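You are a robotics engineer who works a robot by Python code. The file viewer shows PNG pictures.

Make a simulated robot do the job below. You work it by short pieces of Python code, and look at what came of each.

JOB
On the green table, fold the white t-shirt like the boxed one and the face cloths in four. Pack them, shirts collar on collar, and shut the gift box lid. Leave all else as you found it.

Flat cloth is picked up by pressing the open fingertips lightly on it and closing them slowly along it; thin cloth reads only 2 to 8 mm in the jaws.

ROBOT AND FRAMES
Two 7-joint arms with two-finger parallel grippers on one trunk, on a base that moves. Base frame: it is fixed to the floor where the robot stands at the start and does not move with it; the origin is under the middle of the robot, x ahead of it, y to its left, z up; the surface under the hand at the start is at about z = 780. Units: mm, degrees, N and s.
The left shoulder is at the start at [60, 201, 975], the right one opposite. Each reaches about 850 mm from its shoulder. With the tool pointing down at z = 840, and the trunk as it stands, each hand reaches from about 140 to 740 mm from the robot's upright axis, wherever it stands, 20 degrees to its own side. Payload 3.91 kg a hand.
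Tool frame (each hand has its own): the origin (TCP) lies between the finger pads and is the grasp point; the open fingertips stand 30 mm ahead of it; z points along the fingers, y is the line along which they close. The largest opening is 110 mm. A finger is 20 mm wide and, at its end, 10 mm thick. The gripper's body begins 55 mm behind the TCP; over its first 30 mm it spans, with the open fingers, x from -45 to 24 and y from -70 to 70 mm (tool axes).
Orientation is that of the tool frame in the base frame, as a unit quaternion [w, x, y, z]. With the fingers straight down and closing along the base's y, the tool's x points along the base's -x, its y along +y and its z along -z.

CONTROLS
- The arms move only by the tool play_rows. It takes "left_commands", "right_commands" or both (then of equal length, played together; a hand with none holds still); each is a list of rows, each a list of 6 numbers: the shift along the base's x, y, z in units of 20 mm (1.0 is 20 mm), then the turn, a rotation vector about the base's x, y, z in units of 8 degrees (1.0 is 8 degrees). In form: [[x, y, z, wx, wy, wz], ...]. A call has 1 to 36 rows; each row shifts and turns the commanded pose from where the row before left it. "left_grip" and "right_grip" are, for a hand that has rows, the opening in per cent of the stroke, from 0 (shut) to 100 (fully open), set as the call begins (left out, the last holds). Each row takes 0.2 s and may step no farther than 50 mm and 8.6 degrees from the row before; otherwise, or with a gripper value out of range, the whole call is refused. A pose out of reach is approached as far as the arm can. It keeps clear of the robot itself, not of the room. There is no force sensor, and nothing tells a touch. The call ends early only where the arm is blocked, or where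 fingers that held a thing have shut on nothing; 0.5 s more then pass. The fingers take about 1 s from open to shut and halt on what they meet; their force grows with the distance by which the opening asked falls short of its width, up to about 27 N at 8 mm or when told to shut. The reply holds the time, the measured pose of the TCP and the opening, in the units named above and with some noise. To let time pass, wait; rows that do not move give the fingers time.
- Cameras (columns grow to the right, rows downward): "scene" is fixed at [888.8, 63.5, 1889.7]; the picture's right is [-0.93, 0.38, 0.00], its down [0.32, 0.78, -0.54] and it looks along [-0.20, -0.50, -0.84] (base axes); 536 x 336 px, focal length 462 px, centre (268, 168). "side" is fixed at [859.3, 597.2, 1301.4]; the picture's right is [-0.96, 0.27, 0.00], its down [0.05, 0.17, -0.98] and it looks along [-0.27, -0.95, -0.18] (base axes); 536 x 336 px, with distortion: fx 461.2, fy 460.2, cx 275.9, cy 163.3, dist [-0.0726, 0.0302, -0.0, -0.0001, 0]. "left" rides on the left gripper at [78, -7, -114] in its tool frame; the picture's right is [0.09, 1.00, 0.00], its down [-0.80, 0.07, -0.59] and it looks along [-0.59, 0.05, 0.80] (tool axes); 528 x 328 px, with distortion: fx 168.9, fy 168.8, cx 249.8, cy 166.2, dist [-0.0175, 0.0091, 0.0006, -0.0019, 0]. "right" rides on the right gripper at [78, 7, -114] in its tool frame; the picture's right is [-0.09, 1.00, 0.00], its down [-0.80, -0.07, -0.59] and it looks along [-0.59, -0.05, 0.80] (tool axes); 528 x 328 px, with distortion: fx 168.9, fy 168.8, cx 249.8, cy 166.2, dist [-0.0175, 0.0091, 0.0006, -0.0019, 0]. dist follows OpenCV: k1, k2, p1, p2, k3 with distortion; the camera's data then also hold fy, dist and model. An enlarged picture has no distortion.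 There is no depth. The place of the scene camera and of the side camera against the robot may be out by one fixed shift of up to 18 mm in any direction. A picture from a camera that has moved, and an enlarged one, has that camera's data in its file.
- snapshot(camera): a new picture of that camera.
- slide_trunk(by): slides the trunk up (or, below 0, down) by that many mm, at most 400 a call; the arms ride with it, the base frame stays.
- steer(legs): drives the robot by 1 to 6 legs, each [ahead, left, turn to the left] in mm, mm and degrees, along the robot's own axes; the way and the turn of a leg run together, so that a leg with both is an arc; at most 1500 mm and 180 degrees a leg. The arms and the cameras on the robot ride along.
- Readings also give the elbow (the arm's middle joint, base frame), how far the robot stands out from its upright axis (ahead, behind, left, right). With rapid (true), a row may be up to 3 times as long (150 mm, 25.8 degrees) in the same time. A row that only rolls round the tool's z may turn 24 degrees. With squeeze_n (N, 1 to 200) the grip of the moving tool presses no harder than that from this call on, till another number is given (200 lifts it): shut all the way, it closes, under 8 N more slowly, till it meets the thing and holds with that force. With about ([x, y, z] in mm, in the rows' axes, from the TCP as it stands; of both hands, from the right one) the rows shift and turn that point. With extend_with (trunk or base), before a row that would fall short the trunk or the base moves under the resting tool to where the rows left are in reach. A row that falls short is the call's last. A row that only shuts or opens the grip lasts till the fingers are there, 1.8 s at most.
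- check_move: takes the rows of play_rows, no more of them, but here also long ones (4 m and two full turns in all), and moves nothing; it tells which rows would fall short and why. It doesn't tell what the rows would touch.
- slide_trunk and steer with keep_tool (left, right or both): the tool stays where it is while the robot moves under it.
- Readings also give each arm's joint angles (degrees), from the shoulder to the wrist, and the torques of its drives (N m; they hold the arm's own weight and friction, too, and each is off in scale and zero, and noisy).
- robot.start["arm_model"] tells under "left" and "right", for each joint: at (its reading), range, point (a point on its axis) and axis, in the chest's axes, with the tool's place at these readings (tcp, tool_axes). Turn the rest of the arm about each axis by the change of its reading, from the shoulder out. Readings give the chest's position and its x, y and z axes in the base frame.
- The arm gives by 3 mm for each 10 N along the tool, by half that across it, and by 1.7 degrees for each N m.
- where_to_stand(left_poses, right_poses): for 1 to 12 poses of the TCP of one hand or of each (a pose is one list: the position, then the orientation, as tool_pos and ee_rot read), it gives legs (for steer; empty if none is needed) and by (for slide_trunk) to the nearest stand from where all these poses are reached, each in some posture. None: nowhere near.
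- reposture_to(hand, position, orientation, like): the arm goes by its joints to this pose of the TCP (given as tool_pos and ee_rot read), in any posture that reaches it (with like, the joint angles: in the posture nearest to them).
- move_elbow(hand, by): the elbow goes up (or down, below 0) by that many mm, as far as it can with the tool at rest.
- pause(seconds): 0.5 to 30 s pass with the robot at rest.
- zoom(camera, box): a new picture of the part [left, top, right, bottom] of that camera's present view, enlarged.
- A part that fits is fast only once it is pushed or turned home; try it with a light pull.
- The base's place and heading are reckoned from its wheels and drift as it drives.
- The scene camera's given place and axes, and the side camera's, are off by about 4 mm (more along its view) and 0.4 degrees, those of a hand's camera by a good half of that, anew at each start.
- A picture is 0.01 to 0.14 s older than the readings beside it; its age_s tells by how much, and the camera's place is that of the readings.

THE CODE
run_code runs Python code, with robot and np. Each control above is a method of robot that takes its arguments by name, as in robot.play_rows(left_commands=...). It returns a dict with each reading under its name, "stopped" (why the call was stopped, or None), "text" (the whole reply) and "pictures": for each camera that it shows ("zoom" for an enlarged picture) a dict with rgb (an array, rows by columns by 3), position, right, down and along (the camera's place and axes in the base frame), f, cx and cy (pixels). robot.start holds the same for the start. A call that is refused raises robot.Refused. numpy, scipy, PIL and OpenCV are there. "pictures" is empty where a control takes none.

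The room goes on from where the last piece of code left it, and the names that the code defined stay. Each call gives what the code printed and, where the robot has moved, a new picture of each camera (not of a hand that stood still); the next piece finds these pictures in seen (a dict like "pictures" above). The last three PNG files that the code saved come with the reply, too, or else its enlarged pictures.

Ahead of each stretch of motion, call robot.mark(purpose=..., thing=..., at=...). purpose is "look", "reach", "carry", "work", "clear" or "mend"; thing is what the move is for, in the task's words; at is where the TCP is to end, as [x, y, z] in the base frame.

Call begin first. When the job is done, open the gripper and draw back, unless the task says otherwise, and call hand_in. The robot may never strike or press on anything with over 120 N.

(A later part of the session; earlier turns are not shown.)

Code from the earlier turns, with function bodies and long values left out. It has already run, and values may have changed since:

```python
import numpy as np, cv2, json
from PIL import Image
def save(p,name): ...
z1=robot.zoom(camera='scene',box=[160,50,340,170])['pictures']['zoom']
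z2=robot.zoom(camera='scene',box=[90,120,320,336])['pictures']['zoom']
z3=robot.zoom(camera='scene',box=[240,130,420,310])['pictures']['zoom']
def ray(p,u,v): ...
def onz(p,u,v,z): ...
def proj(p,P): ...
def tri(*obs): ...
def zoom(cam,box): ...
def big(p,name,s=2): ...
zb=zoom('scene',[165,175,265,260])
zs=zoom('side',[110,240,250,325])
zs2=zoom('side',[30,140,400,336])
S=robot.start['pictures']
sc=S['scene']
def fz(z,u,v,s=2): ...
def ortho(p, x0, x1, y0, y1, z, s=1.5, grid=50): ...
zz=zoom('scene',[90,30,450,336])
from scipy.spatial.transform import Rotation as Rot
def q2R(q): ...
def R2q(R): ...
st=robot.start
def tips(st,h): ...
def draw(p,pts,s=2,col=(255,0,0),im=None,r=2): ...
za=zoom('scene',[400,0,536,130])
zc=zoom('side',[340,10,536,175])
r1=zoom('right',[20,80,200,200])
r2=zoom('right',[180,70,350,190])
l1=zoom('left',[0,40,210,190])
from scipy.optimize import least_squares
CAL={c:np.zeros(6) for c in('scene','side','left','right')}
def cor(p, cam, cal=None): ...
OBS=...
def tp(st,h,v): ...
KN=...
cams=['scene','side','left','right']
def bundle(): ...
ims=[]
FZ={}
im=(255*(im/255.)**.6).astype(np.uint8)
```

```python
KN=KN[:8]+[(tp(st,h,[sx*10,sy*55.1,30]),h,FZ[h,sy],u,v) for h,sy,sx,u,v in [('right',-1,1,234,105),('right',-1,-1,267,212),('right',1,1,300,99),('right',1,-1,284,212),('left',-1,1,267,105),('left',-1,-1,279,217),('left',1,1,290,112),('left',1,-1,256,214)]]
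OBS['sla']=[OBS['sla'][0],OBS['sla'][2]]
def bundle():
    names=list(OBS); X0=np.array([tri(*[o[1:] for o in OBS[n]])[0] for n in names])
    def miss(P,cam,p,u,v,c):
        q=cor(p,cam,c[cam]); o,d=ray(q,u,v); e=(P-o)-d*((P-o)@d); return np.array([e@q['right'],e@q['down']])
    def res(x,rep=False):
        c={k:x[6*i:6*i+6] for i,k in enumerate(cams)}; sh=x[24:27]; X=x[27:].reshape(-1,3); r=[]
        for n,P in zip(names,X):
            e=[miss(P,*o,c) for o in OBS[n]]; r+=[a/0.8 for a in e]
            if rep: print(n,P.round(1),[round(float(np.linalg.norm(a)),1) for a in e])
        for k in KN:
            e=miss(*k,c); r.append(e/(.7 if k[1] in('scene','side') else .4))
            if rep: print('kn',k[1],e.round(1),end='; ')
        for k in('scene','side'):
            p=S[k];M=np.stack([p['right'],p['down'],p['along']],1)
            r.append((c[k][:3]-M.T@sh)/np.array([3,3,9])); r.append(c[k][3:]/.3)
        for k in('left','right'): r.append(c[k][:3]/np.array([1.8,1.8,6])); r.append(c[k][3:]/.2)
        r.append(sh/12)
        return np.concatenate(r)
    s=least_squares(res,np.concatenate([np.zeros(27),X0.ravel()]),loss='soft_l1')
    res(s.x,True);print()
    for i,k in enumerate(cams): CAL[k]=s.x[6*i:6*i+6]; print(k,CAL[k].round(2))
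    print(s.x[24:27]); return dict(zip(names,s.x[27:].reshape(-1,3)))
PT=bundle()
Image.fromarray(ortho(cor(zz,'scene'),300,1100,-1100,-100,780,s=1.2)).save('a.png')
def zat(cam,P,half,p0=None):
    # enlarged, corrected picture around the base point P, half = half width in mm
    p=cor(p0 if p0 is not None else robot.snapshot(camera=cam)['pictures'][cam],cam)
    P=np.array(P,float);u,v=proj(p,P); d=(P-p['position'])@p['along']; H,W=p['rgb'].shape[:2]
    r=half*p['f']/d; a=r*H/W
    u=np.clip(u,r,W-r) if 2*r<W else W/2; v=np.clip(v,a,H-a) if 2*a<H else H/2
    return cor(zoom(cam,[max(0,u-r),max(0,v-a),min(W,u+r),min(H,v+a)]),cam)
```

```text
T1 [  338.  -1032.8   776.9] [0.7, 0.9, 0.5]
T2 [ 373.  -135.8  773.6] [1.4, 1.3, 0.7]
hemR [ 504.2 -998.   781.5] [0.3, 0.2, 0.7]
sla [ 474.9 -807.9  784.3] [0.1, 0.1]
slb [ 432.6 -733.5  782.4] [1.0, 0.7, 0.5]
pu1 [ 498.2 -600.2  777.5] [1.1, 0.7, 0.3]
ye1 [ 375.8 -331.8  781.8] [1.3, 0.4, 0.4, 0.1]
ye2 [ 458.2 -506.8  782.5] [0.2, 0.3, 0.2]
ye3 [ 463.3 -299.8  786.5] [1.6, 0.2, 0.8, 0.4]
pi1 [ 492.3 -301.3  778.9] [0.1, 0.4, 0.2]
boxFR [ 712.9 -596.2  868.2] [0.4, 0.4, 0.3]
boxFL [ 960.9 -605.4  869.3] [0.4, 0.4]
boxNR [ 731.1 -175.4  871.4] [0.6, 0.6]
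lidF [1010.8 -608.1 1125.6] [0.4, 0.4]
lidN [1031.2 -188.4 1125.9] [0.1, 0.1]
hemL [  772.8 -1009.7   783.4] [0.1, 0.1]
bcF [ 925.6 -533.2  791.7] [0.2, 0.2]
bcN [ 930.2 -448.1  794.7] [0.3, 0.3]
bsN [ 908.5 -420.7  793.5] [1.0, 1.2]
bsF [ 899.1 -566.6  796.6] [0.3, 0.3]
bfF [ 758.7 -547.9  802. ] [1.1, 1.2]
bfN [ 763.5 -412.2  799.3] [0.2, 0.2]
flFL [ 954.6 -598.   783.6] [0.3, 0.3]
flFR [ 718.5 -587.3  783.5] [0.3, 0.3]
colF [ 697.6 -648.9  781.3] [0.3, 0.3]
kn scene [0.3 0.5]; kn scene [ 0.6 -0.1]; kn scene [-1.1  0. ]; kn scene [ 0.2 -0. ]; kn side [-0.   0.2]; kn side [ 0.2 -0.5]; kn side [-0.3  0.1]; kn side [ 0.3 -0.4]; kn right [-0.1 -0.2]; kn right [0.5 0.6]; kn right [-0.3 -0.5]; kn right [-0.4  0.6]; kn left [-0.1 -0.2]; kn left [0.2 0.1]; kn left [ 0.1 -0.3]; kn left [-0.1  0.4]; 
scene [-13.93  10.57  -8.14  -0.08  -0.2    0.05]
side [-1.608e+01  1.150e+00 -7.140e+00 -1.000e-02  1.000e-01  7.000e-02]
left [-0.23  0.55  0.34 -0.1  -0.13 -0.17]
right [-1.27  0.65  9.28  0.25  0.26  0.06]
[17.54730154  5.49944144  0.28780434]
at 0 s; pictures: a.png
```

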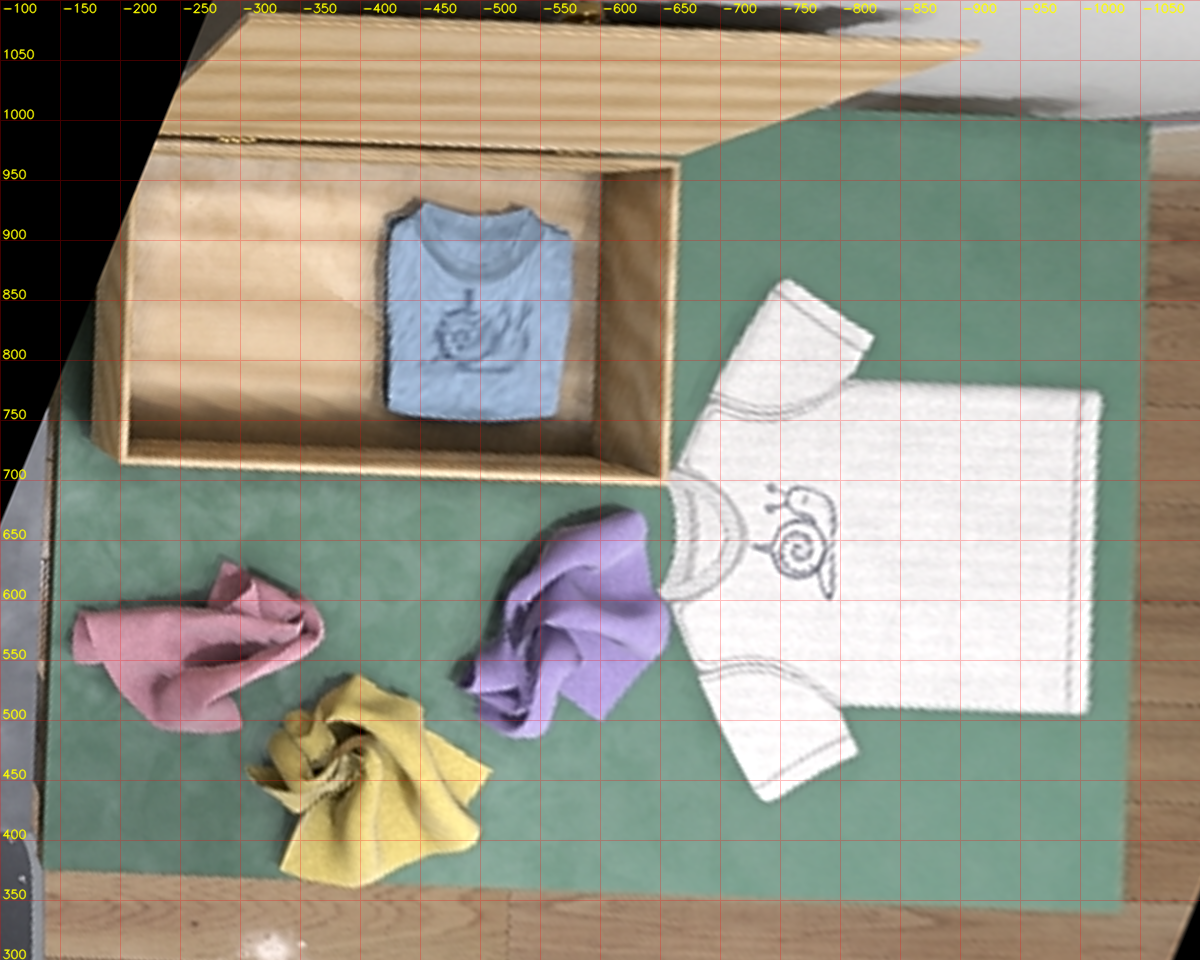

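```python
b1=cor(zoom('right',[230,0,420,100]),'right'); b2=cor(zoom('left',[170,0,340,100]),'left'); b3=cor(zoom('scene',[380,170,536,336]),'scene')
big(b1,'a.png');big(b2,'b.png');big(b3,'c.png')
```

```text
at 0 s; pictures: a.png, b.png, c.png
```

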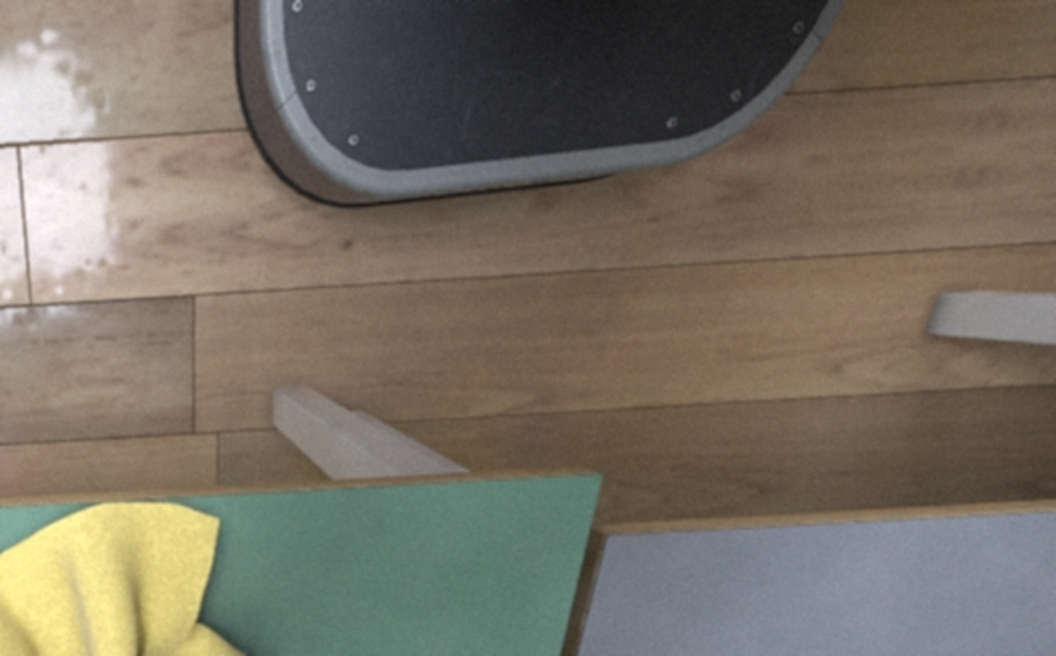

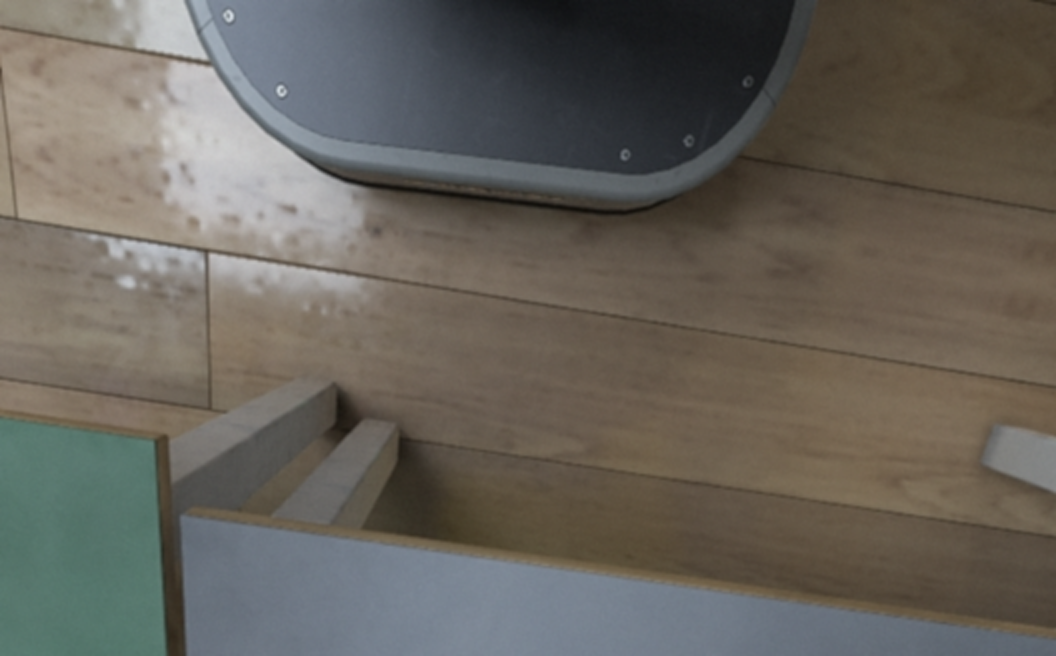

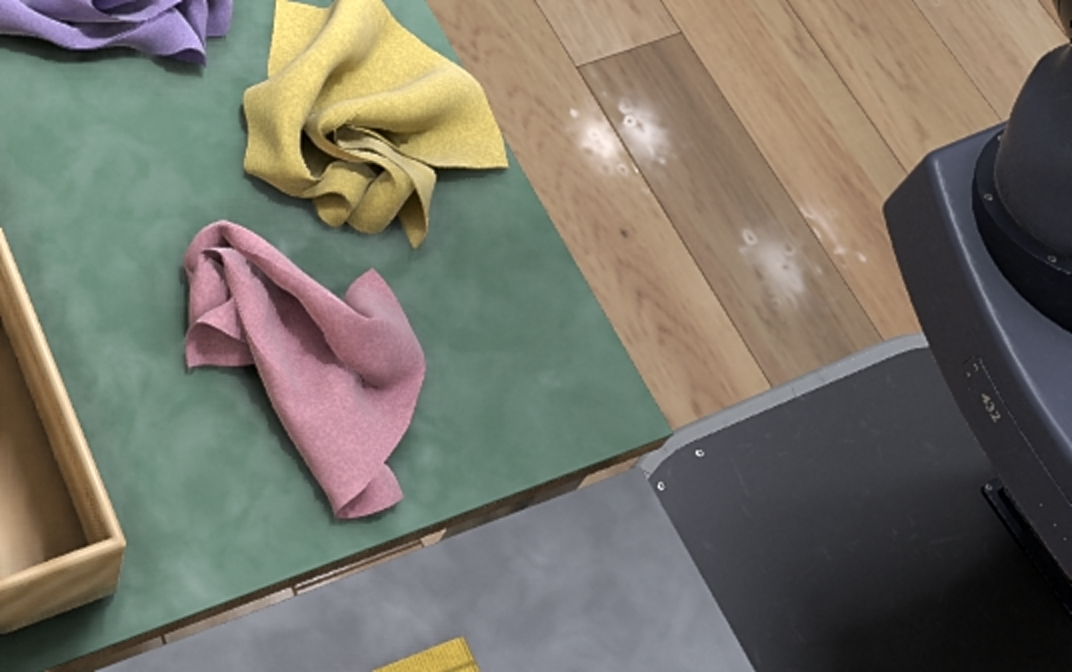

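```python
X,e=tri(fz(b1,310,86),fz(b2,228,16),fz(b3,699,453));print(X,e)
X2,e=tri(fz(b1,353,140),fz(b2,281,91),fz(b3,661,486));print(X2,e)
h=X[2]
print([onz(*fz(b1,u,v),h-10).round()[:2].tolist() for u,v in[(260,10),(278,105),(320,170),(380,197),(520,182),(680,162),(770,110),(822,40)]])
print([onz(*fz(b1,u,v),40).round()[:2].tolist() for u,v in[(234,10),(243,120),(280,180),(340,207),(480,193),(600,181)]])
print([onz(*fz(b2,u,v),h-10).round()[:2].tolist() for u,v in[(186,3),(215,70),(280,142),(480,185),(660,203),(740,160),(790,80),(817,3)]])
print('leg L',onz(*fz(b1,274,392),0),onz(*fz(b1,274,425),0),onz(*fz(b1,303,386),0),onz(*fz(b2,335,384),0))
r1c=cor(r1,'right');print('leg R',onz(*fz(r1c,797,3),0),onz(*fz(r1c,770,8),0))
print('chest',tri(fz(b3,884,208),(cor(zoom('side',[380,100,536,336]),'side'),425,300)))
b4=cor(zoom('right',[0,0,300,187]),'right');big(b4,'a.png')
Image.fromarray(ortho(cor(S['right'],'right'),-300,1100,-2200,400,0,s=.45,grid=200)).save('b.png')
Image.fromarray(ortho(cor(S['scene'],'scene'),-700,1100,-2600,0,0,s=.45,grid=200)).save('c.png')
```

```text
[ 160.6308141  -195.78684175  320.85834407] [14.2, 15.2, 14.6]
[ 199.9176805  -168.00095036  323.02882653] [6.2, 21.5, 16.7]
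[[119.0, -247.0], [174.0, -232.0], [217.0, -197.0], [239.0, -147.0], [239.0, -32.0], [238.0, 96.0], [212.0, 159.0], [174.0, 186.0]]
[[76.0, -235.0], [157.0, -227.0], [208.0, -188.0], [236.0, -124.0], [237.0, 23.0], [238.0, 148.0]]
[[164.0, -214.0], [197.0, -196.0], [232.0, -150.0], [243.0, -0.0], [241.0, 137.0], [211.0, 192.0], [165.0, 218.0], [124.0, 226.0]]
leg L [ 403.97229808 -185.25308113    0.        ] [ 439.14376302 -184.69564972    0.        ] [ 400.85088265 -150.49889846    0.        ] [ 404.79617452 -148.00558097    0.        ]
leg R [  420.15691369 -1009.22860124     0.        ] [  422.62791068 -1045.69815071     0.        ]
chest (array([ 138.39083824, -219.35888986,  750.23713419]), [3.3, 3.3])
at 0 s; pictures: a.png, b.png, c.png
```

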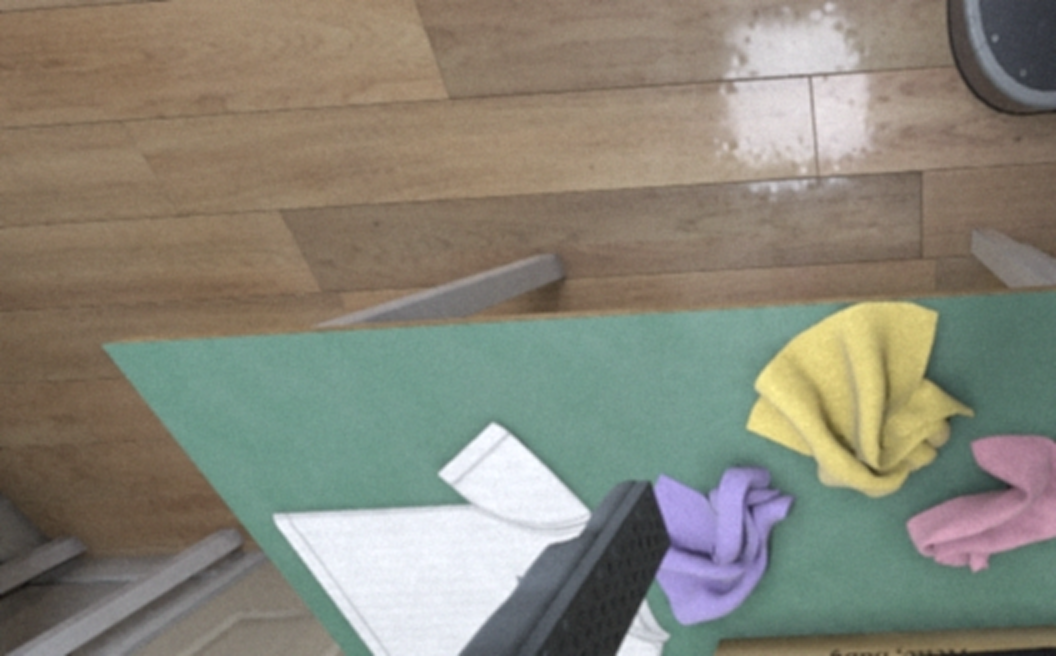

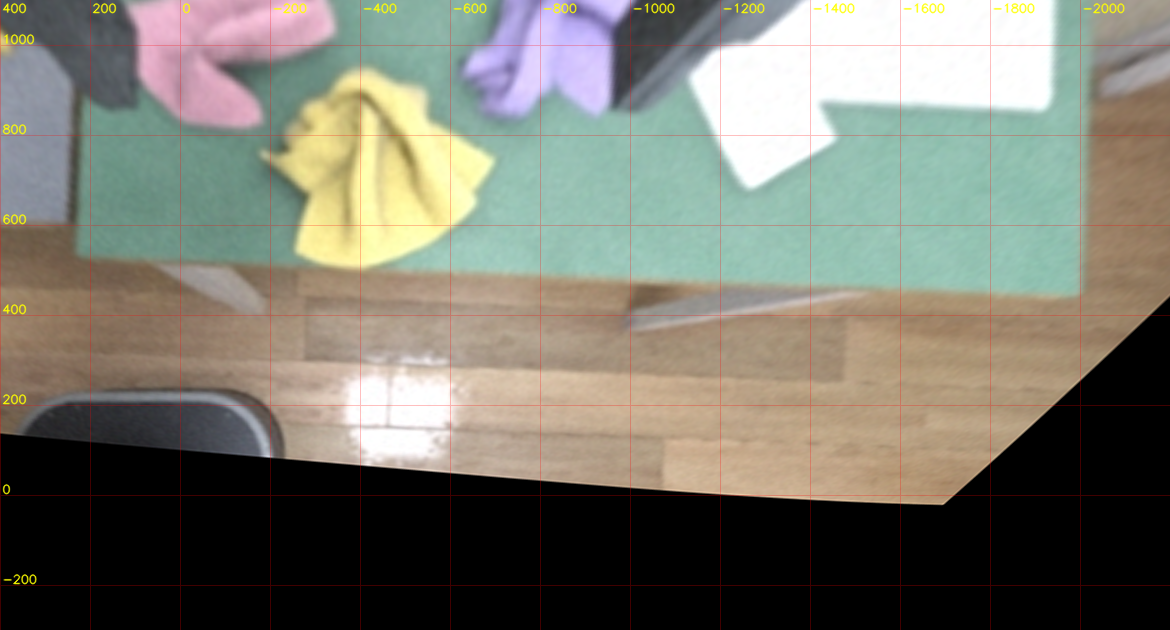

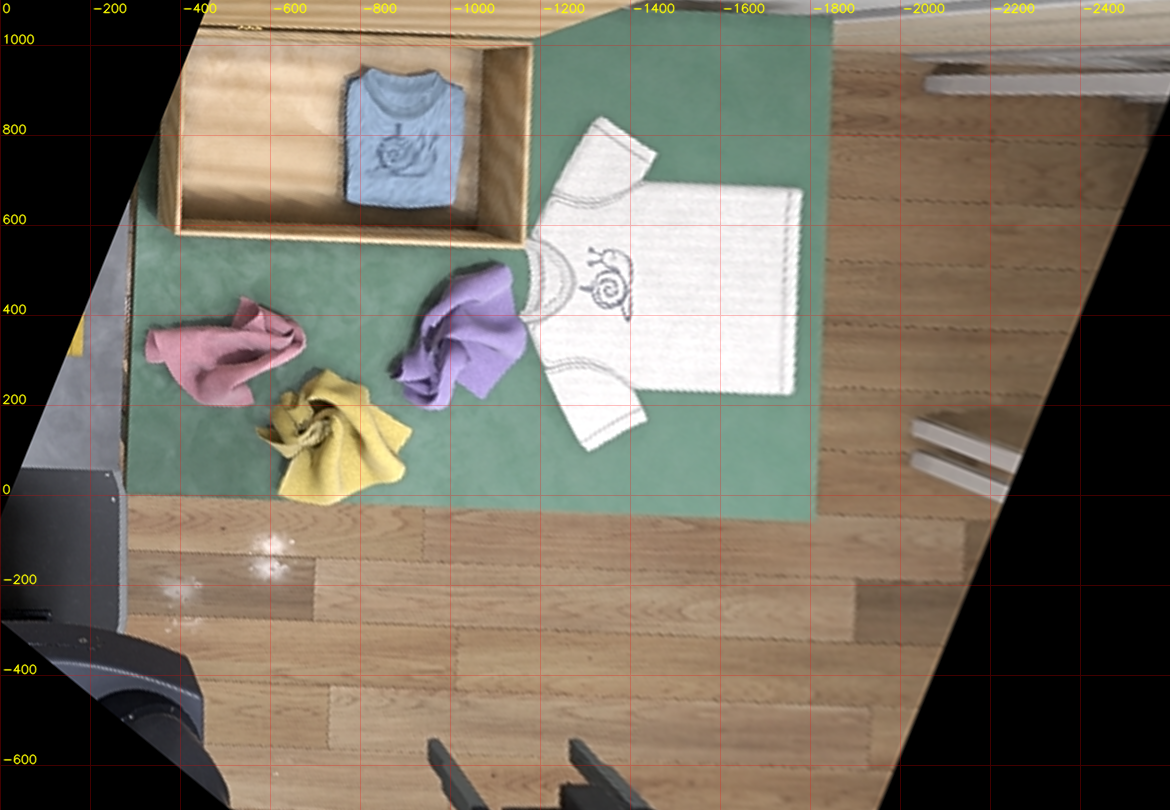

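```python
AM=robot.start['arm_model']
def rod(a,t):
    K=np.array([[0,-a[2],a[1]],[a[2],0,-a[0]],[-a[1],a[0],0]]); return np.eye(3)+np.sin(t)*K+(1-np.cos(t))*K@K
for h in AM:
    m=AM[h]; m['A']=np.array(m['axis'])/np.linalg.norm(m['axis'],axis=1)[:,None]; m['P']=np.array(m['point']); m['lo'],m['hi']=np.array(m['range']).T
    U,_,Vt=np.linalg.svd(np.array(m['tool_axes']).T); m['R']=U@Vt
def fk(h,q):
    m=AM[h];R=np.eye(3);t=np.zeros(3);pts=[];ax=[]
    for i in range(7):
        pts.append(R@m['P'][i]+t);ax.append(R@m['A'][i])
        r=rod(m['A'][i],np.radians(q[i]-m['at'][i])); t=t+R@(m['P'][i]-r@m['P'][i]);R=R@r
    return R@np.array(m['tcp'])+t,R@m['R'],np.array(pts),np.array(ax)
def Rz(d): return rod(np.array([0,0,1.]),np.radians(d))
def Rv(v,d): v=np.array(v,float); return rod(v/np.linalg.norm(v),np.radians(d))
R0=np.diag([-1.,1,-1])
def ori(yaw=0,tilt=0,tdir=0):
    # fingers down, turned by yaw about z; then fingertips leaned by tilt toward the direction tdir
    d=np.radians(tdir); return Rv([np.sin(d),-np.cos(d),0],tilt)@Rz(yaw)@R0
def ik(h,p,R,q0,base,n=60):
    B=Rz(base[2]);c=np.array([base[0],base[1],base[3] if len(base)>3 else 974.3]); pc=B.T@(np.array(p)-c);Rc=B.T@R
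    m=AM[h];q=np.array(q0,float)
    for it in range(n):
        t,Rr,pts,ax=fk(h,q); e=np.concatenate([pc-t,200*Rot.from_matrix(Rc@Rr.T).as_rotvec()])
        if np.linalg.norm(e)<.3: break
        J=np.vstack([np.cross(ax,t-pts).T,200*ax.T])
        dq=J.T@np.linalg.solve(J@J.T+400*np.eye(6),e); dq=np.degrees(dq); dq*=min(1,15/np.abs(dq).max())
        q=np.clip(q+dq,m['lo']+1,m['hi']-1)
    return q,np.linalg.norm(e),pts@B.T+c
print(ori(0,20,0)[:,2],ori(0,20,90)[:,2])
q0={h:np.array(st[h+'_joint angles']) for h in AM}
for h in AM:
    t,R,pts,ax=fk(h,q0[h]); print(np.linalg.norm(pts[3]-pts[1]),np.linalg.norm(pts[5]-pts[3]),np.linalg.norm(t-pts[5]))
def segd(a,b,c,d):
    s=np.linspace(0,1,15)[:,None]; A=a+(b-a)*s;C=c+(d-c)*s; return np.linalg.norm(A[:,None]-C[None],axis=2).min()
def test(base,seq):
    q=dict(q0)
    for name,L,Rr in seq:
        o=name+': ';P={}
        for h,g in(('left',L),('right',Rr)):
            if g is None: continue
            q[h],e,pts=ik(h,g[0],g[1],q[h],base); P[h]=[pts[1],pts[3],pts[5],np.array(g[0],float)]
            o+=f'{h[0]} err {e:.0f} q {q[h].round().astype(int).tolist()} '
        if len(P)==2: o+='gap %.0f'%min(segd(P['left'][i],P['left'][i+1],P['right'][j],P['right'][j+1]) for i in range(3) for j in range(3))
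        print(o)
for base in([120,-660,-25],[100,-760,-15],[170,-640,-2.3],[130,-620,-30]):
    print(base)
    test(base,[('pick',([762,-700,806],ori(0)),([545,-695,806],ori(0))),('top',([720,-690,1170],ori(0)),([503,-685,1170],ori(0))),('lay',([690,-985,815],ori(0)),([473,-976,815],ori(0)))])
```

```text
[ 0.34202014  0.         -0.93969262] [ 2.09426937e-17  3.42020143e-01 -9.39692621e-01]
338.07119072770814 312.0200955106496 205.00012195195012
337.9889199319576 312.0343090074264 205.00087804690006
[120, -660, -25]
pick: l err 0 q [-9, 55, -21, 67, -3, 59, 23] r err 0 q [-23, 67, 35, 83, -52, 65, 54] gap 132
top: l err 19 q [-18, 44, -25, 21, -4, 114, 23] r err 2 q [-42, 48, 40, 43, -36, 114, 41] gap 81
lay: l err 0 q [-24, 91, -20, 7, 1, 91, 48] r err 0 q [11, 42, 30, 104, -49, 56, 23] gap 156
[100, -760, -15]
pick: l err 0 q [-8, 59, -19, 59, -4, 63, 14] r err 0 q [-27, 71, 34, 74, -51, 68, 61] gap 108
top: l err 55 q [-13, 53, -21, 3, -5, 114, 12] r err 17 q [-52, 55, 24, 27, -30, 114, 44] gap 42
lay: l err 0 q [-29, 81, -18, 28, -1, 79, 40] r err 0 q [-5, 37, 13, 111, -39, 46, 32] gap 138
[170, -640, -2.3]
pick: l err 0 q [-29, 71, -12, 51, -7, 67, 30] r err 0 q [-4, 44, 30, 113, -52, 51, 68] gap 127
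top: l err 60 q [-35, 66, -14, 3, -6, 114, 27] r err 0 q [-12, 21, 50, 75, -26, 108, 56] gap 93
lay: l err 193 q [-45, 110, -11, 3, -3, 103, 49] r err 0 q [40, 15, 21, 127, -40, 39, 10] gap 156
[130, -620, -30]
pick: l err 0 q [-9, 53, -23, 70, -3, 57, 27] r err 0 q [-23, 66, 35, 84, -53, 65, 49] gap 142
top: l err 5 q [-19, 40, -25, 28, -5, 114, 28] r err 1 q [-40, 47, 43, 46, -37, 114, 38] gap 97
lay: l err 21 q [-21, 93, -20, 3, 1, 93, 51] r err 0 q [13, 45, 33, 99, -52, 59, 17] gap 164
at 0 s; pictures: none, as the robot has not moved
```

```python
zt=806
seq=[('pick',([752,-695,zt],ori(-2)),([552,-688,zt],ori(-2))),
('top',([680,-670,1160],ori(-2,15,-20)),([480,-662,1160],ori(-2,15,-20))),
('lay',([672,-990,820],ori(-2)),([472,-982,820],ori(-2))),
('far side',([705,-690,zt],ori(-92)),([755,-890,zt],ori(-92))),
('far done',([600,-686,820],ori(-92,30,0)),([520,-880,820],ori(-92,30,0))),
('near side',([465,-680,zt],ori(-92)),([395,-875,zt],ori(-92))),
('near done',([570,-686,820],ori(-92,20,180)),([630,-885,820],ori(-92,20,180))),
('hem',([636,-685,zt],ori(-182,8,180)),([532,-680,zt],ori(-2,15,0))),
('hem done',([624,-985,830],ori(-182,8,180)),([520,-980,830],ori(-2,15,0)))]
for base in([100,-700,-22],[100,-780,-22],[95,-740,-30]):
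    print(base);test(base,seq)
```

```text
[100, -700, -22]
pick: l err 0 q [-7, 55, -21, 65, -4, 60, 17] r err 0 q [-27, 72, 35, 73, -52, 68, 56] gap 113
top: l err 0 q [-28, 22, -25, 59, -13, 88, 22] r err 0 q [-47, 46, 42, 53, -48, 105, 54] gap 74
lay: l err 0 q [-27, 83, -16, 24, -2, 82, 44] r err 0 q [12, 43, 34, 104, -52, 58, 32] gap 141
far side: l err 0 q [1, 47, -3, 79, -22, 55, -59] r err 91 q [-25, 99, 20, 3, -38, 94, 90] gap 162
far done: l err 0 q [-49, 43, -50, 124, -58, 4, -3] r err 0 q [-42, 42, -20, 117, -77, 7, 171] gap 206
near side: l err 0 q [-21, 27, -10, 129, -29, 32, -33] r err 0 q [-18, 37, 13, 121, -41, 40, 135] gap 207
near done: l err 0 q [-1, 40, -1, 95, -12, 65, -60] r err 0 q [-20, 79, 15, 34, -30, 98, 104] gap 207
hem: l err 0 q [13, 44, 17, 90, -33, 61, -138] r err 0 q [-34, 63, 24, 90, -60, 49, 72] gap 104
hem done: l err 0 q [-20, 77, 19, 35, -31, 85, -125] r err 0 q [6, 40, 26, 105, -55, 41, 35] gap 104
[100, -780, -22]
pick: l err 0 q [-2, 50, -23, 71, -2, 57, 8] r err 0 q [-36, 79, 37, 61, -51, 73, 59] gap 113
top: l err 0 q [-22, 15, -27, 63, -12, 87, 14] r err 0 q [-60, 58, 40, 33, -52, 111, 53] gap 48
lay: l err 0 q [-26, 67, -18, 53, -3, 67, 40] r err 0 q [3, 47, 36, 105, -54, 59, 45] gap 141
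far side: l err 0 q [10, 41, -1, 84, -24, 53, -66] r err 111 q [-32, 102, 22, 3, -39, 95, 96] gap 156
far done: l err 0 q [-46, 42, -64, 130, -64, -9, -9] r err 0 q [-55, 48, -20, 114, -64, 10, 171] gap 199
near side: l err 0 q [-12, 18, -17, 136, -32, 29, -46] r err 0 q [-32, 43, 12, 118, -37, 40, 144] gap 207
near done: l err 0 q [3, 34, -9, 100, -12, 63, -71] r err 0 q [-27, 84, 15, 28, -27, 100, 109] gap 207
hem: l err 0 q [18, 37, 10, 95, -29, 57, -150] r err 0 q [-45, 69, 23, 78, -54, 53, 73] gap 104
hem done: l err 0 q [-13, 63, 14, 60, -27, 74, -126] r err 0 q [-8, 42, 21, 106, -56, 40, 47] gap 104
[95, -740, -30]
pick: l err 0 q [1, 47, -26, 75, 0, 55, 10] r err 0 q [-39, 81, 38, 58, -52, 74, 52] gap 119
top: l err 0 q [-23, 11, -31, 66, -15, 87, 18] r err 0 q [-60, 58, 42, 35, -52, 109, 48] gap 62
lay: l err 0 q [-22, 66, -20, 53, -1, 67, 41] r err 0 q [0, 53, 37, 97, -55, 63, 36] gap 144
far side: l err 0 q [13, 38, -4, 88, -22, 51, -64] r err 187 q [-38, 107, 26, 3, -42, 98, 86] gap 125
far done: l err 0 q [-48, 44, -69, 131, -65, -10, -1] r err 0 q [-39, 48, -1, 109, -76, 19, 169] gap 197
near side: l err 0 q [-14, 17, -21, 137, -31, 28, -40] r err 0 q [-25, 46, 20, 113, -43, 45, 139] gap 207
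near done: l err 0 q [5, 31, -12, 103, -9, 61, -70] r err 30 q [-35, 99, 20, 3, -34, 113, 97] gap 191
hem: l err 0 q [20, 34, 6, 98, -26, 55, -149] r err 0 q [-45, 71, 26, 77, -56, 53, 67] gap 104
hem done: l err 0 q [-10, 61, 11, 59, -24, 73, -125] r err 0 q [-7, 48, 26, 98, -56, 44, 38] gap 104
at 0 s; pictures: none, as the robot has not moved
```

```python
x0,y0,h0=st['robot x, y, heading']
d=Rz(-15).T@np.array([105-x0,-755-y0,0])
robot.mark(purpose='reach',thing='white t-shirt',at=[475,-830,1217])
st=robot.steer(legs=[[0,0,-15-h0],[float(d[0]),float(d[1]),0]])
print(st['text'])
```

```text
time: 5.3
left_tool_pos: [476.5, -845.3, 1216.5]
left_ee_rot: [-0.002, 0.131, 0.991, 0.001]
left_width: 110.2
left_joint angles: [-51.6, 25.2, -10.9, 55.2, -11.2, 113.1, 38.0]
left_joint torques: [-3.66, -9.04, 0.67, -6.41, 0.07, 0.09, -0.03]
left_elbow: [303.0, -615.0, 1300.0]
right_tool_pos: [333.1, -1231.9, 1192.5]
right_ee_rot: [0.0, 0.132, 0.991, 0.002]
right_width: 110.2
right_joint angles: [29.2, -1.4, 22.3, 67.9, -20.5, 109.7, -14.3]
right_joint torques: [-2.29, -8.72, 2.37, -5.76, 0.05, 0.01, 0.05]
right_elbow: [76.0, -1086.0, 1293.0]
trunk travel left (down, up): [-419.0, 171.0]
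robot x, y, heading: [106.3, -770.5, -15.1]
stands out: [430.0, 290.0, 300.0, 460.0]
chest position: [107.4, -770.7, 974.3]
chest axes: [[0.9658, -0.2592, -0.0013], [0.2592, 0.9658, 0.001], [0.001, -0.0013, 1.0]]
at 5 s; pictures: scene, right, left, side
```

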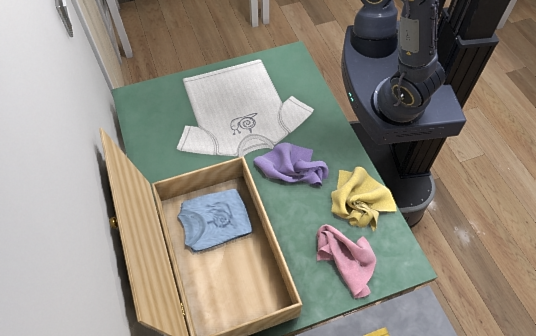

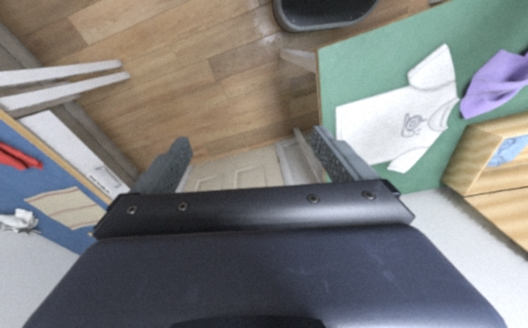

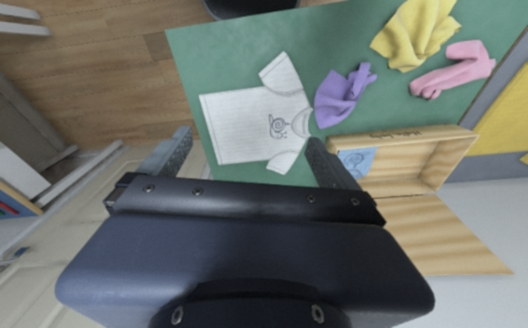

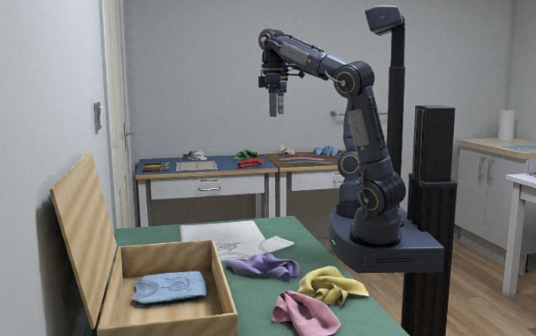

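```python
l2=cor(zoom('left',[160,20,380,180]),'left'); r3=cor(zoom('right',[305,25,500,180]),'right')
P=np.array([PT[k] for k in('T1','hemR','hemL','sla','slb','pu1','colF','boxFR','ye2')])
Image.fromarray(draw(l2,P)).save('a.png');Image.fromarray(draw(r3,P)).save('b.png')
print(proj(l2,P).round(1)*2+.5,proj(r3,P).round(1)*2+.5)
zc2=cor(zoom('side',[230,60,330,130]),'side');Image.fromarray(draw(zc2,np.vstack([tips(st,'right'),tips(st,'left')]))).save('c.png')
```

```text
[[112.5  40.9]
 [252.7 308.7]
 [331.9 594.7]
 [496.7 216.9]
 [600.7 122.3]
 [795.5 194.5]
 [709.9 466.9]
 [813.5 522.9]
 [956.9  96.1]] [[ 199.3   98.9]
 [ 274.7  343.7]
 [ 274.9  624.3]
 [ 584.3  196.7]
 [ 738.7   69.7]
 [ 953.1  101.9]
 [ 755.7  423.3]
 [ 968.3  467.9]
 [1211.1  -53.5]]
at 5 s; pictures: a.png, b.png, c.png
```

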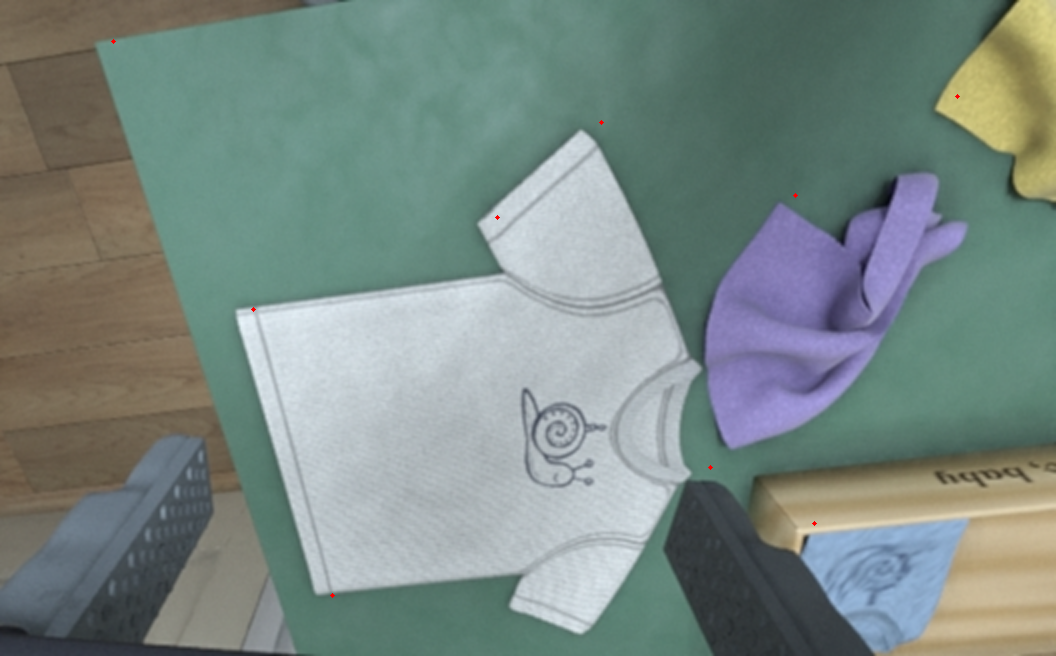

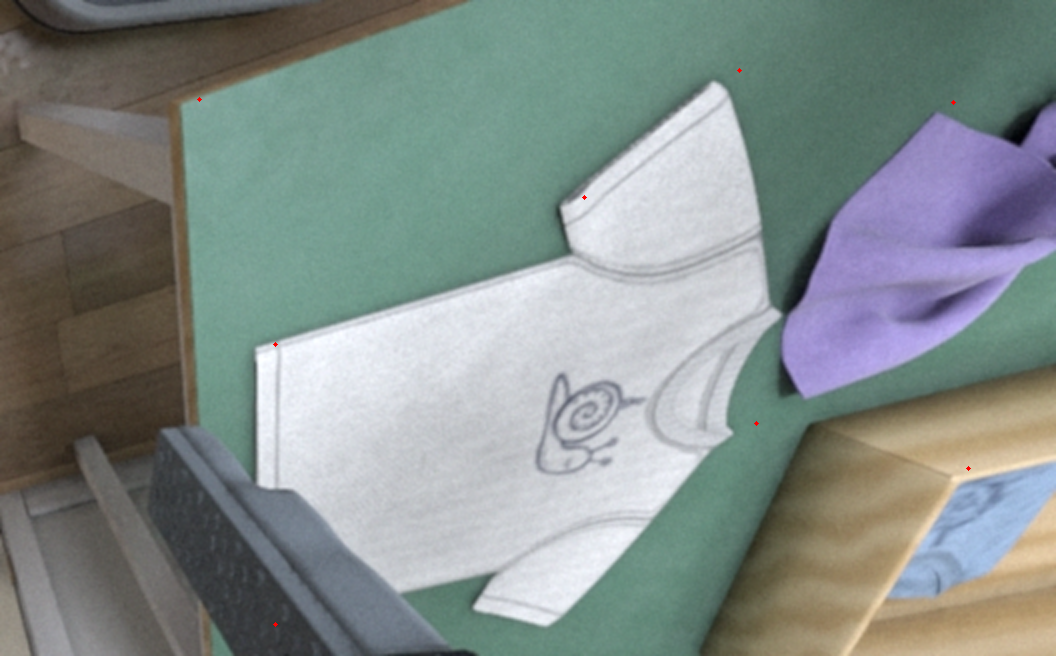

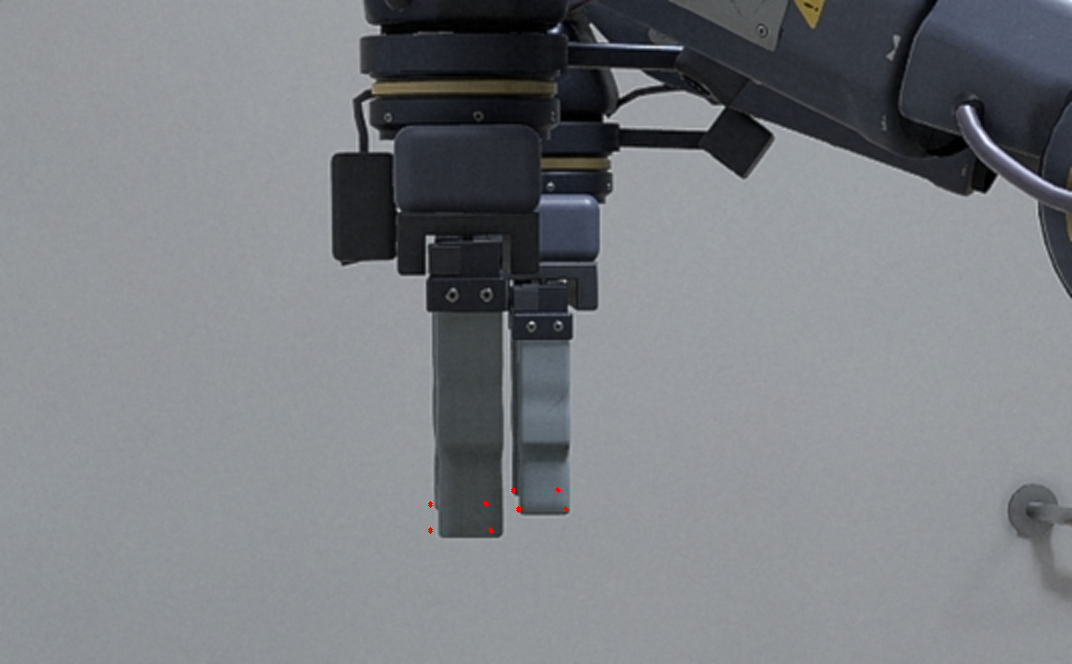

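```python
ODO=np.zeros(3)   # true = Rz(th) odom + (tx,ty)
def o2t(p,odo=None):
    o=ODO if odo is None else odo; return Rz(o[2])@np.array(p,float)+np.array([o[0],o[1],0])
def t2o(p): return Rz(-ODO[2])@(np.array(p,float)-np.array([ODO[0],ODO[1],0]))
def camT(p,cam,odo=None):
    q=cor(p.get('raw',p),cam)
    if cam in('left','right'):
        o=ODO if odo is None else odo
        q['position']=o2t(q['position'],o)
        for k in('right','down','along'): q[k]=Rz(o[2])@q[k]
    return q
def Z(cam,box): return camT(zoom(cam,box),cam)
def snap(cam): return camT(robot.snapshot(camera=cam)['pictures'][cam],cam)
def fitodo(obs):
    def res(x):
        r=[]
        for P,cam,p,u,v in obs:
            q=camT(p,cam,x);o,d=ray(q,u,v);e=(P-o)-d*((P-o)@d); r+=[e@q['right'],e@q['down']]
        return np.array(r)
    s=least_squares(res,ODO,loss='soft_l1'); print(s.x.round(2),res(s.x).round(1)); return s.x
ob=[(PT[k],'left')+fz(l2,u,v) for k,u,v in[('T1',96,44),('hemR',236,312),('hemL',316,594),('sla',477,224),('slb',582,129),('pu1',779,203),('colF',691,474),('boxFR',798,532),('ye2',935,109)]]
ob+=[(PT[k],'right')+fz(r3,u,v) for k,u,v in[('T1',181,105),('hemR',256,348),('sla',560,207),('slb',715,81),('pu1',938,112),('colF',733,433),('boxFR',951,477)]]
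ODO=fitodo(ob)
l2=camT(l2,'left');r3=camT(r3,'right')
for n,a,b in[('T1',(96,44),(181,105)),('hemR',(236,312),(256,348)),('sla',(477,224),(560,207)),('slb',(582,129),(715,81)),('pu1',(779,203),(938,112)),('colF',(691,474),(733,433)),('colN',(702,367),(781,315)),('pu2',(731,448),(804,398)),('box',(798,532),(951,477))]:
    X,e=tri(fz(l2,*a),fz(r3,*b));print(n,X.round(1),e)
def pose(h,s=None):
    s=s or st; return o2t(s[h+'_tool_pos']),Rz(ODO[2])@q2R(s[h+'_ee_rot'])
def basepose(s=None):
    s=s or st; b=s['robot x, y, heading']; p=o2t([b[0],b[1],0]); return [p[0],p[1],b[2]+ODO[2],s['chest position'][2]]
print(basepose())
Image.fromarray(ortho(l2,400,900,-1050,-550,781,s=2)).save('a.png')
```

```text
[-10.01   7.4    0.61] [-0.2 -0.5  0.2 -0.8  0.4  2.2  1.6 -0.8  0.3  0.4 -1.7  0.1  1.  -1.1
 -3.3 -1.9 -0.1 -0.2 -0.3 -0.3  0.2  0.7  0.7  0.  -0.1  0.5 -2.4  0.5
 -0.3 -0.1 -2.6  1. ]
T1 [  338.5 -1032.6   776.9] [0.2, 0.2]
hemR [ 504.3 -998.2  781.3] [0.8, 0.8]
sla [ 475.1 -809.5  784.7] [0.5, 0.5]
slb [ 431.9 -733.9  783.2] [0.2, 0.2]
pu1 [ 496.2 -599.9  782.6] [0.9, 0.9]
colF [ 696.8 -650.5  783.6] [0.7, 0.7]
colN [ 604.5 -646.3  782.3] [0.1, 0.1]
pu2 [ 671.9 -622.6  795.7] [0.3, 0.3]
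box [ 711.8 -593.5  871.7] [1.4, 1.4]
[np.float64(104.48892398255383), np.float64(-761.921981070253), np.float64(-14.489880399047502), 974.3]
at 5 s; pictures: a.png
```

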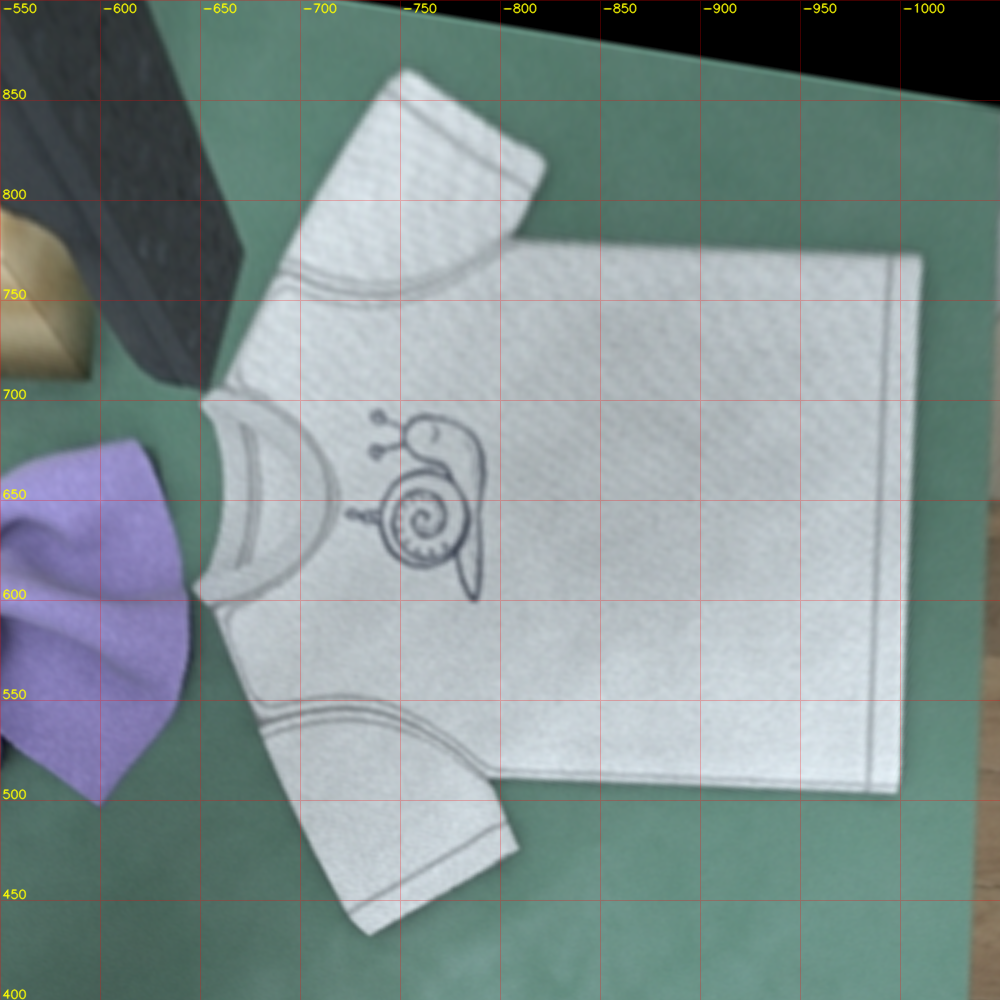

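```python
from scipy.interpolate import PchipInterpolator, CubicHermiteSpline
TZ=776.5
def v2pose(v):
    t=np.hypot(v[4],v[5]); R=ori(v[3],t,np.degrees(np.arctan2(v[5],v[4]))); return np.array(v[:3],float)-30*R[:,2],R
def pose2v(p,R,yaw0=0):
    z=R[:,2]; t=np.degrees(np.arccos(np.clip(-z[2],-1,1))); d=np.arctan2(z[1],z[0])
    M=ori(0,t,np.degrees(d))@R0.T; Y=M.T@R@R0.T; yaw=np.degrees(np.arctan2(Y[1,0],Y[0,0])); yaw+=360*round((yaw0-yaw)/360)
    return np.array([*(p+30*z),yaw,t*np.cos(d),t*np.sin(d)])
CMD={h:pose2v(*pose(h)) for h in AM}
def now(h): return pose2v(*pose(h),CMD[h][3])
def sync(*hs):
    for h in hs or AM: CMD[h]=now(h)
def curve(v0,wps):
    # wps: [(row, [x,y,z of the fingertips, yaw, lean x, lean y]), ...]
    T=np.array([0]+[w[0] for w in wps],float);V=np.array([v0]+[w[1] for w in wps],float)
    D=PchipInterpolator(T,V,axis=0).derivative()(T) if len(T)>2 else np.zeros_like(V)
    sl0=(V[1]-V[0])/(T[1]-T[0]); sl1=(V[-1]-V[-2])/(T[-1]-T[-2]); D[0]=.5*sl0; D[-1]=.3*sl1
    return CubicHermiteSpline(T,V,D,axis=0)(np.arange(int(T[-1])+1))
def torows(V):
    rows=[];p0,Ra=v2pose(V[0]);B=Rz(-ODO[2])
    for v in V[1:]:
        p,R=v2pose(v); rows.append([float(a) for a in np.concatenate([B@(p-p0)/20,B@np.degrees(Rot.from_matrix(R@Ra.T).as_rotvec())/8])]); p0,Ra=p,R
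    return rows
def plan(L=None,R=None):
    V={h:(w if isinstance(w,np.ndarray) else curve(CMD[h],w)) for h,w in(('left',L),('right',R)) if w is not None}
    n=max(len(v) for v in V.values())
    return {h:np.vstack([v]+[v[-1:]]*(n-len(v))) for h,v in V.items()}
def rep(s=None):
    s=s or st
    for h in AM:
        print(h[0],'tip',now(h).round(1).tolist(),'off',(now(h)-CMD[h]).round(1)[:3].tolist(),'w',s[h+'_width'],'q',np.round(s[h+'_joint angles']).astype(int).tolist(),'tq',s[h+'_joint torques'][:4])
    print('t',s['time'],'chest z',s['chest position'][2],'stopped',s['stopped'])
def chk(L=None,R=None):
    V=plan(L,R);kw={h+'_commands':torows(v) for h,v in V.items()}
    for h,r in kw.items():
        r=np.array(r);print(h,len(r),'max step',(np.linalg.norm(r[:,:3],axis=1).max()*20).round(1),(np.linalg.norm(r[:,3:],axis=1).max()*8).round(1))
    c=robot.check_move(**kw); print(c['text']); return c
def go(L=None,R=None,lg=None,rg=None,quiet=False,**k):
    global st
    V=plan(L,R);kw={h+'_commands':torows(v) for h,v in V.items()}
    if lg is not None: kw['left_grip']=min(100,lg/1.1)
    if rg is not None: kw['right_grip']=min(100,rg/1.1)
    st=robot.play_rows(**kw,**k)
    for h,v in V.items(): CMD[h]=v[-1].copy()
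    if st['stopped']: print(st['text'])
    if not quiet: rep()
    return st['stopped']
def hold(h,n=1): return [(n,CMD[h].copy())]
def mark(purpose,thing,v): robot.mark(purpose=purpose,thing=thing,at=[float(round(a)) for a in t2o(v2pose(v)[0])])
print(CMD)
gL=np.array([752,-703,TZ+30,-2.3,0,0]); gR=np.array([546,-694,TZ+30,-2.3,0,0])
L=[(9,[700,-715,1010,-6,0,0]),(16,gL)];R=[(10,[490,-850,990,-6,0,0]),(19,gR)]
c=chk(L,R);print({k:v for k,v in c.items() if k not in('text','pictures')})
```

```text
{'left': array([ 4.75352497e+02, -8.32701656e+02,  1.18650030e+03, -1.44503871e+01,
       -2.13787576e-01,  1.41423426e-01]), 'right': array([ 3.36203815e+02, -1.22076163e+03,  1.16250024e+03, -1.45640185e+01,
        2.78457345e-02,  2.27542060e-01])}
left_commands 19 max step 41.6 1.1
right_commands 19 max step 52.6 1.0
every row is in reach
{'stopped': None, 'every row is in reach': ''}
at 5 s; pictures: scene, side
```

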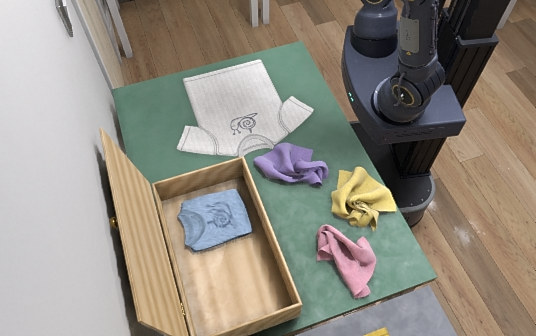

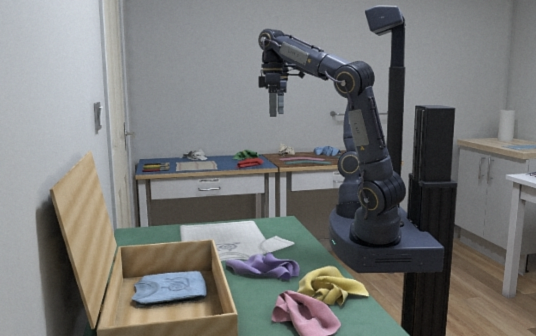

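```python
def chkpts(L=None,R=None):
    kw={}
    for h,w in(('left',L),('right',R)):
        if w is not None: kw[h+'_commands']=torows(np.array([CMD[h]]+list(w),float))
    print(robot.check_move(**kw)['text'])
def pair(c,yaw=-2.3,half=103,tl=(0,0),tr=(0,0),dy=0):
    e=Rz(yaw)@np.array([half,0,0]); c=np.array(c,float)
    return [*(c+e),yaw,*tl],[*(c-e),yaw,*tr]
pts=[pair([600,-720,1000]),pair([649,-698,806]),pair([649,-698,778]),pair([620,-700,950]),pair([578,-670,1100]),pair([572,-830,950]),pair([565,-985,800])]
chkpts([p[0] for p in pts],[p[1] for p in pts])
b=basepose()
for dz in(0,90):
    bb=list(b);bb[3]+=dz;print(dz)
    test(bb,[(str(i),v2pose(p[0]),v2pose(p[1])) for i,p in enumerate(pts)])
```

```text
every row is in reach
0
0: l err 0 q [-21, 40, -19, 56, -8, 88, 18] r err 0 q [-28, 51, 48, 71, -42, 93, 63] gap 65
1: l err 0 q [-10, 55, -19, 62, -6, 65, 13] r err 0 q [-25, 69, 39, 74, -53, 73, 65] gap 98
2: l err 0 q [-9, 57, -18, 63, -5, 61, 13] r err 0 q [-25, 72, 38, 75, -54, 70, 66] gap 107
3: l err 0 q [-17, 42, -20, 59, -7, 81, 15] r err 0 q [-29, 57, 45, 70, -45, 88, 64] gap 62
4: l err 0 q [-21, 33, -21, 46, -9, 103, 14] r err 0 q [-43, 53, 48, 47, -41, 110, 62] gap 49
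5: l err 0 q [-29, 48, -18, 58, -6, 82, 30] r err 0 q [-8, 39, 50, 95, -40, 81, 59] gap 106
6: l err 0 q [-32, 76, -15, 38, -3, 76, 41] r err 0 q [17, 39, 42, 114, -54, 58, 46] gap 140
90
0: l err 0 q [-19, 42, -20, 68, -7, 73, 18] r err 0 q [-25, 54, 44, 81, -45, 80, 66] gap 87
1: l err 0 q [-7, 63, -18, 63, -5, 55, 13] r err 0 q [-25, 77, 33, 75, -56, 63, 67] gap 125
2: l err 0 q [-5, 66, -18, 63, -5, 52, 13] r err 0 q [-25, 80, 32, 74, -58, 60, 67] gap 132
3: l err 0 q [-14, 47, -20, 68, -6, 68, 15] r err 0 q [-27, 62, 40, 78, -48, 76, 67] gap 93
4: l err 0 q [-20, 32, -22, 65, -9, 86, 15] r err 0 q [-36, 53, 46, 66, -40, 95, 67] gap 54
5: l err 0 q [-27, 52, -18, 67, -6, 68, 30] r err 0 q [-8, 45, 43, 103, -47, 68, 63] gap 123
6: l err 0 q [-30, 84, -15, 39, -3, 67, 41] r err 0 q [13, 50, 29, 115, -67, 46, 54] gap 148
at 5 s; pictures: scene, side
```

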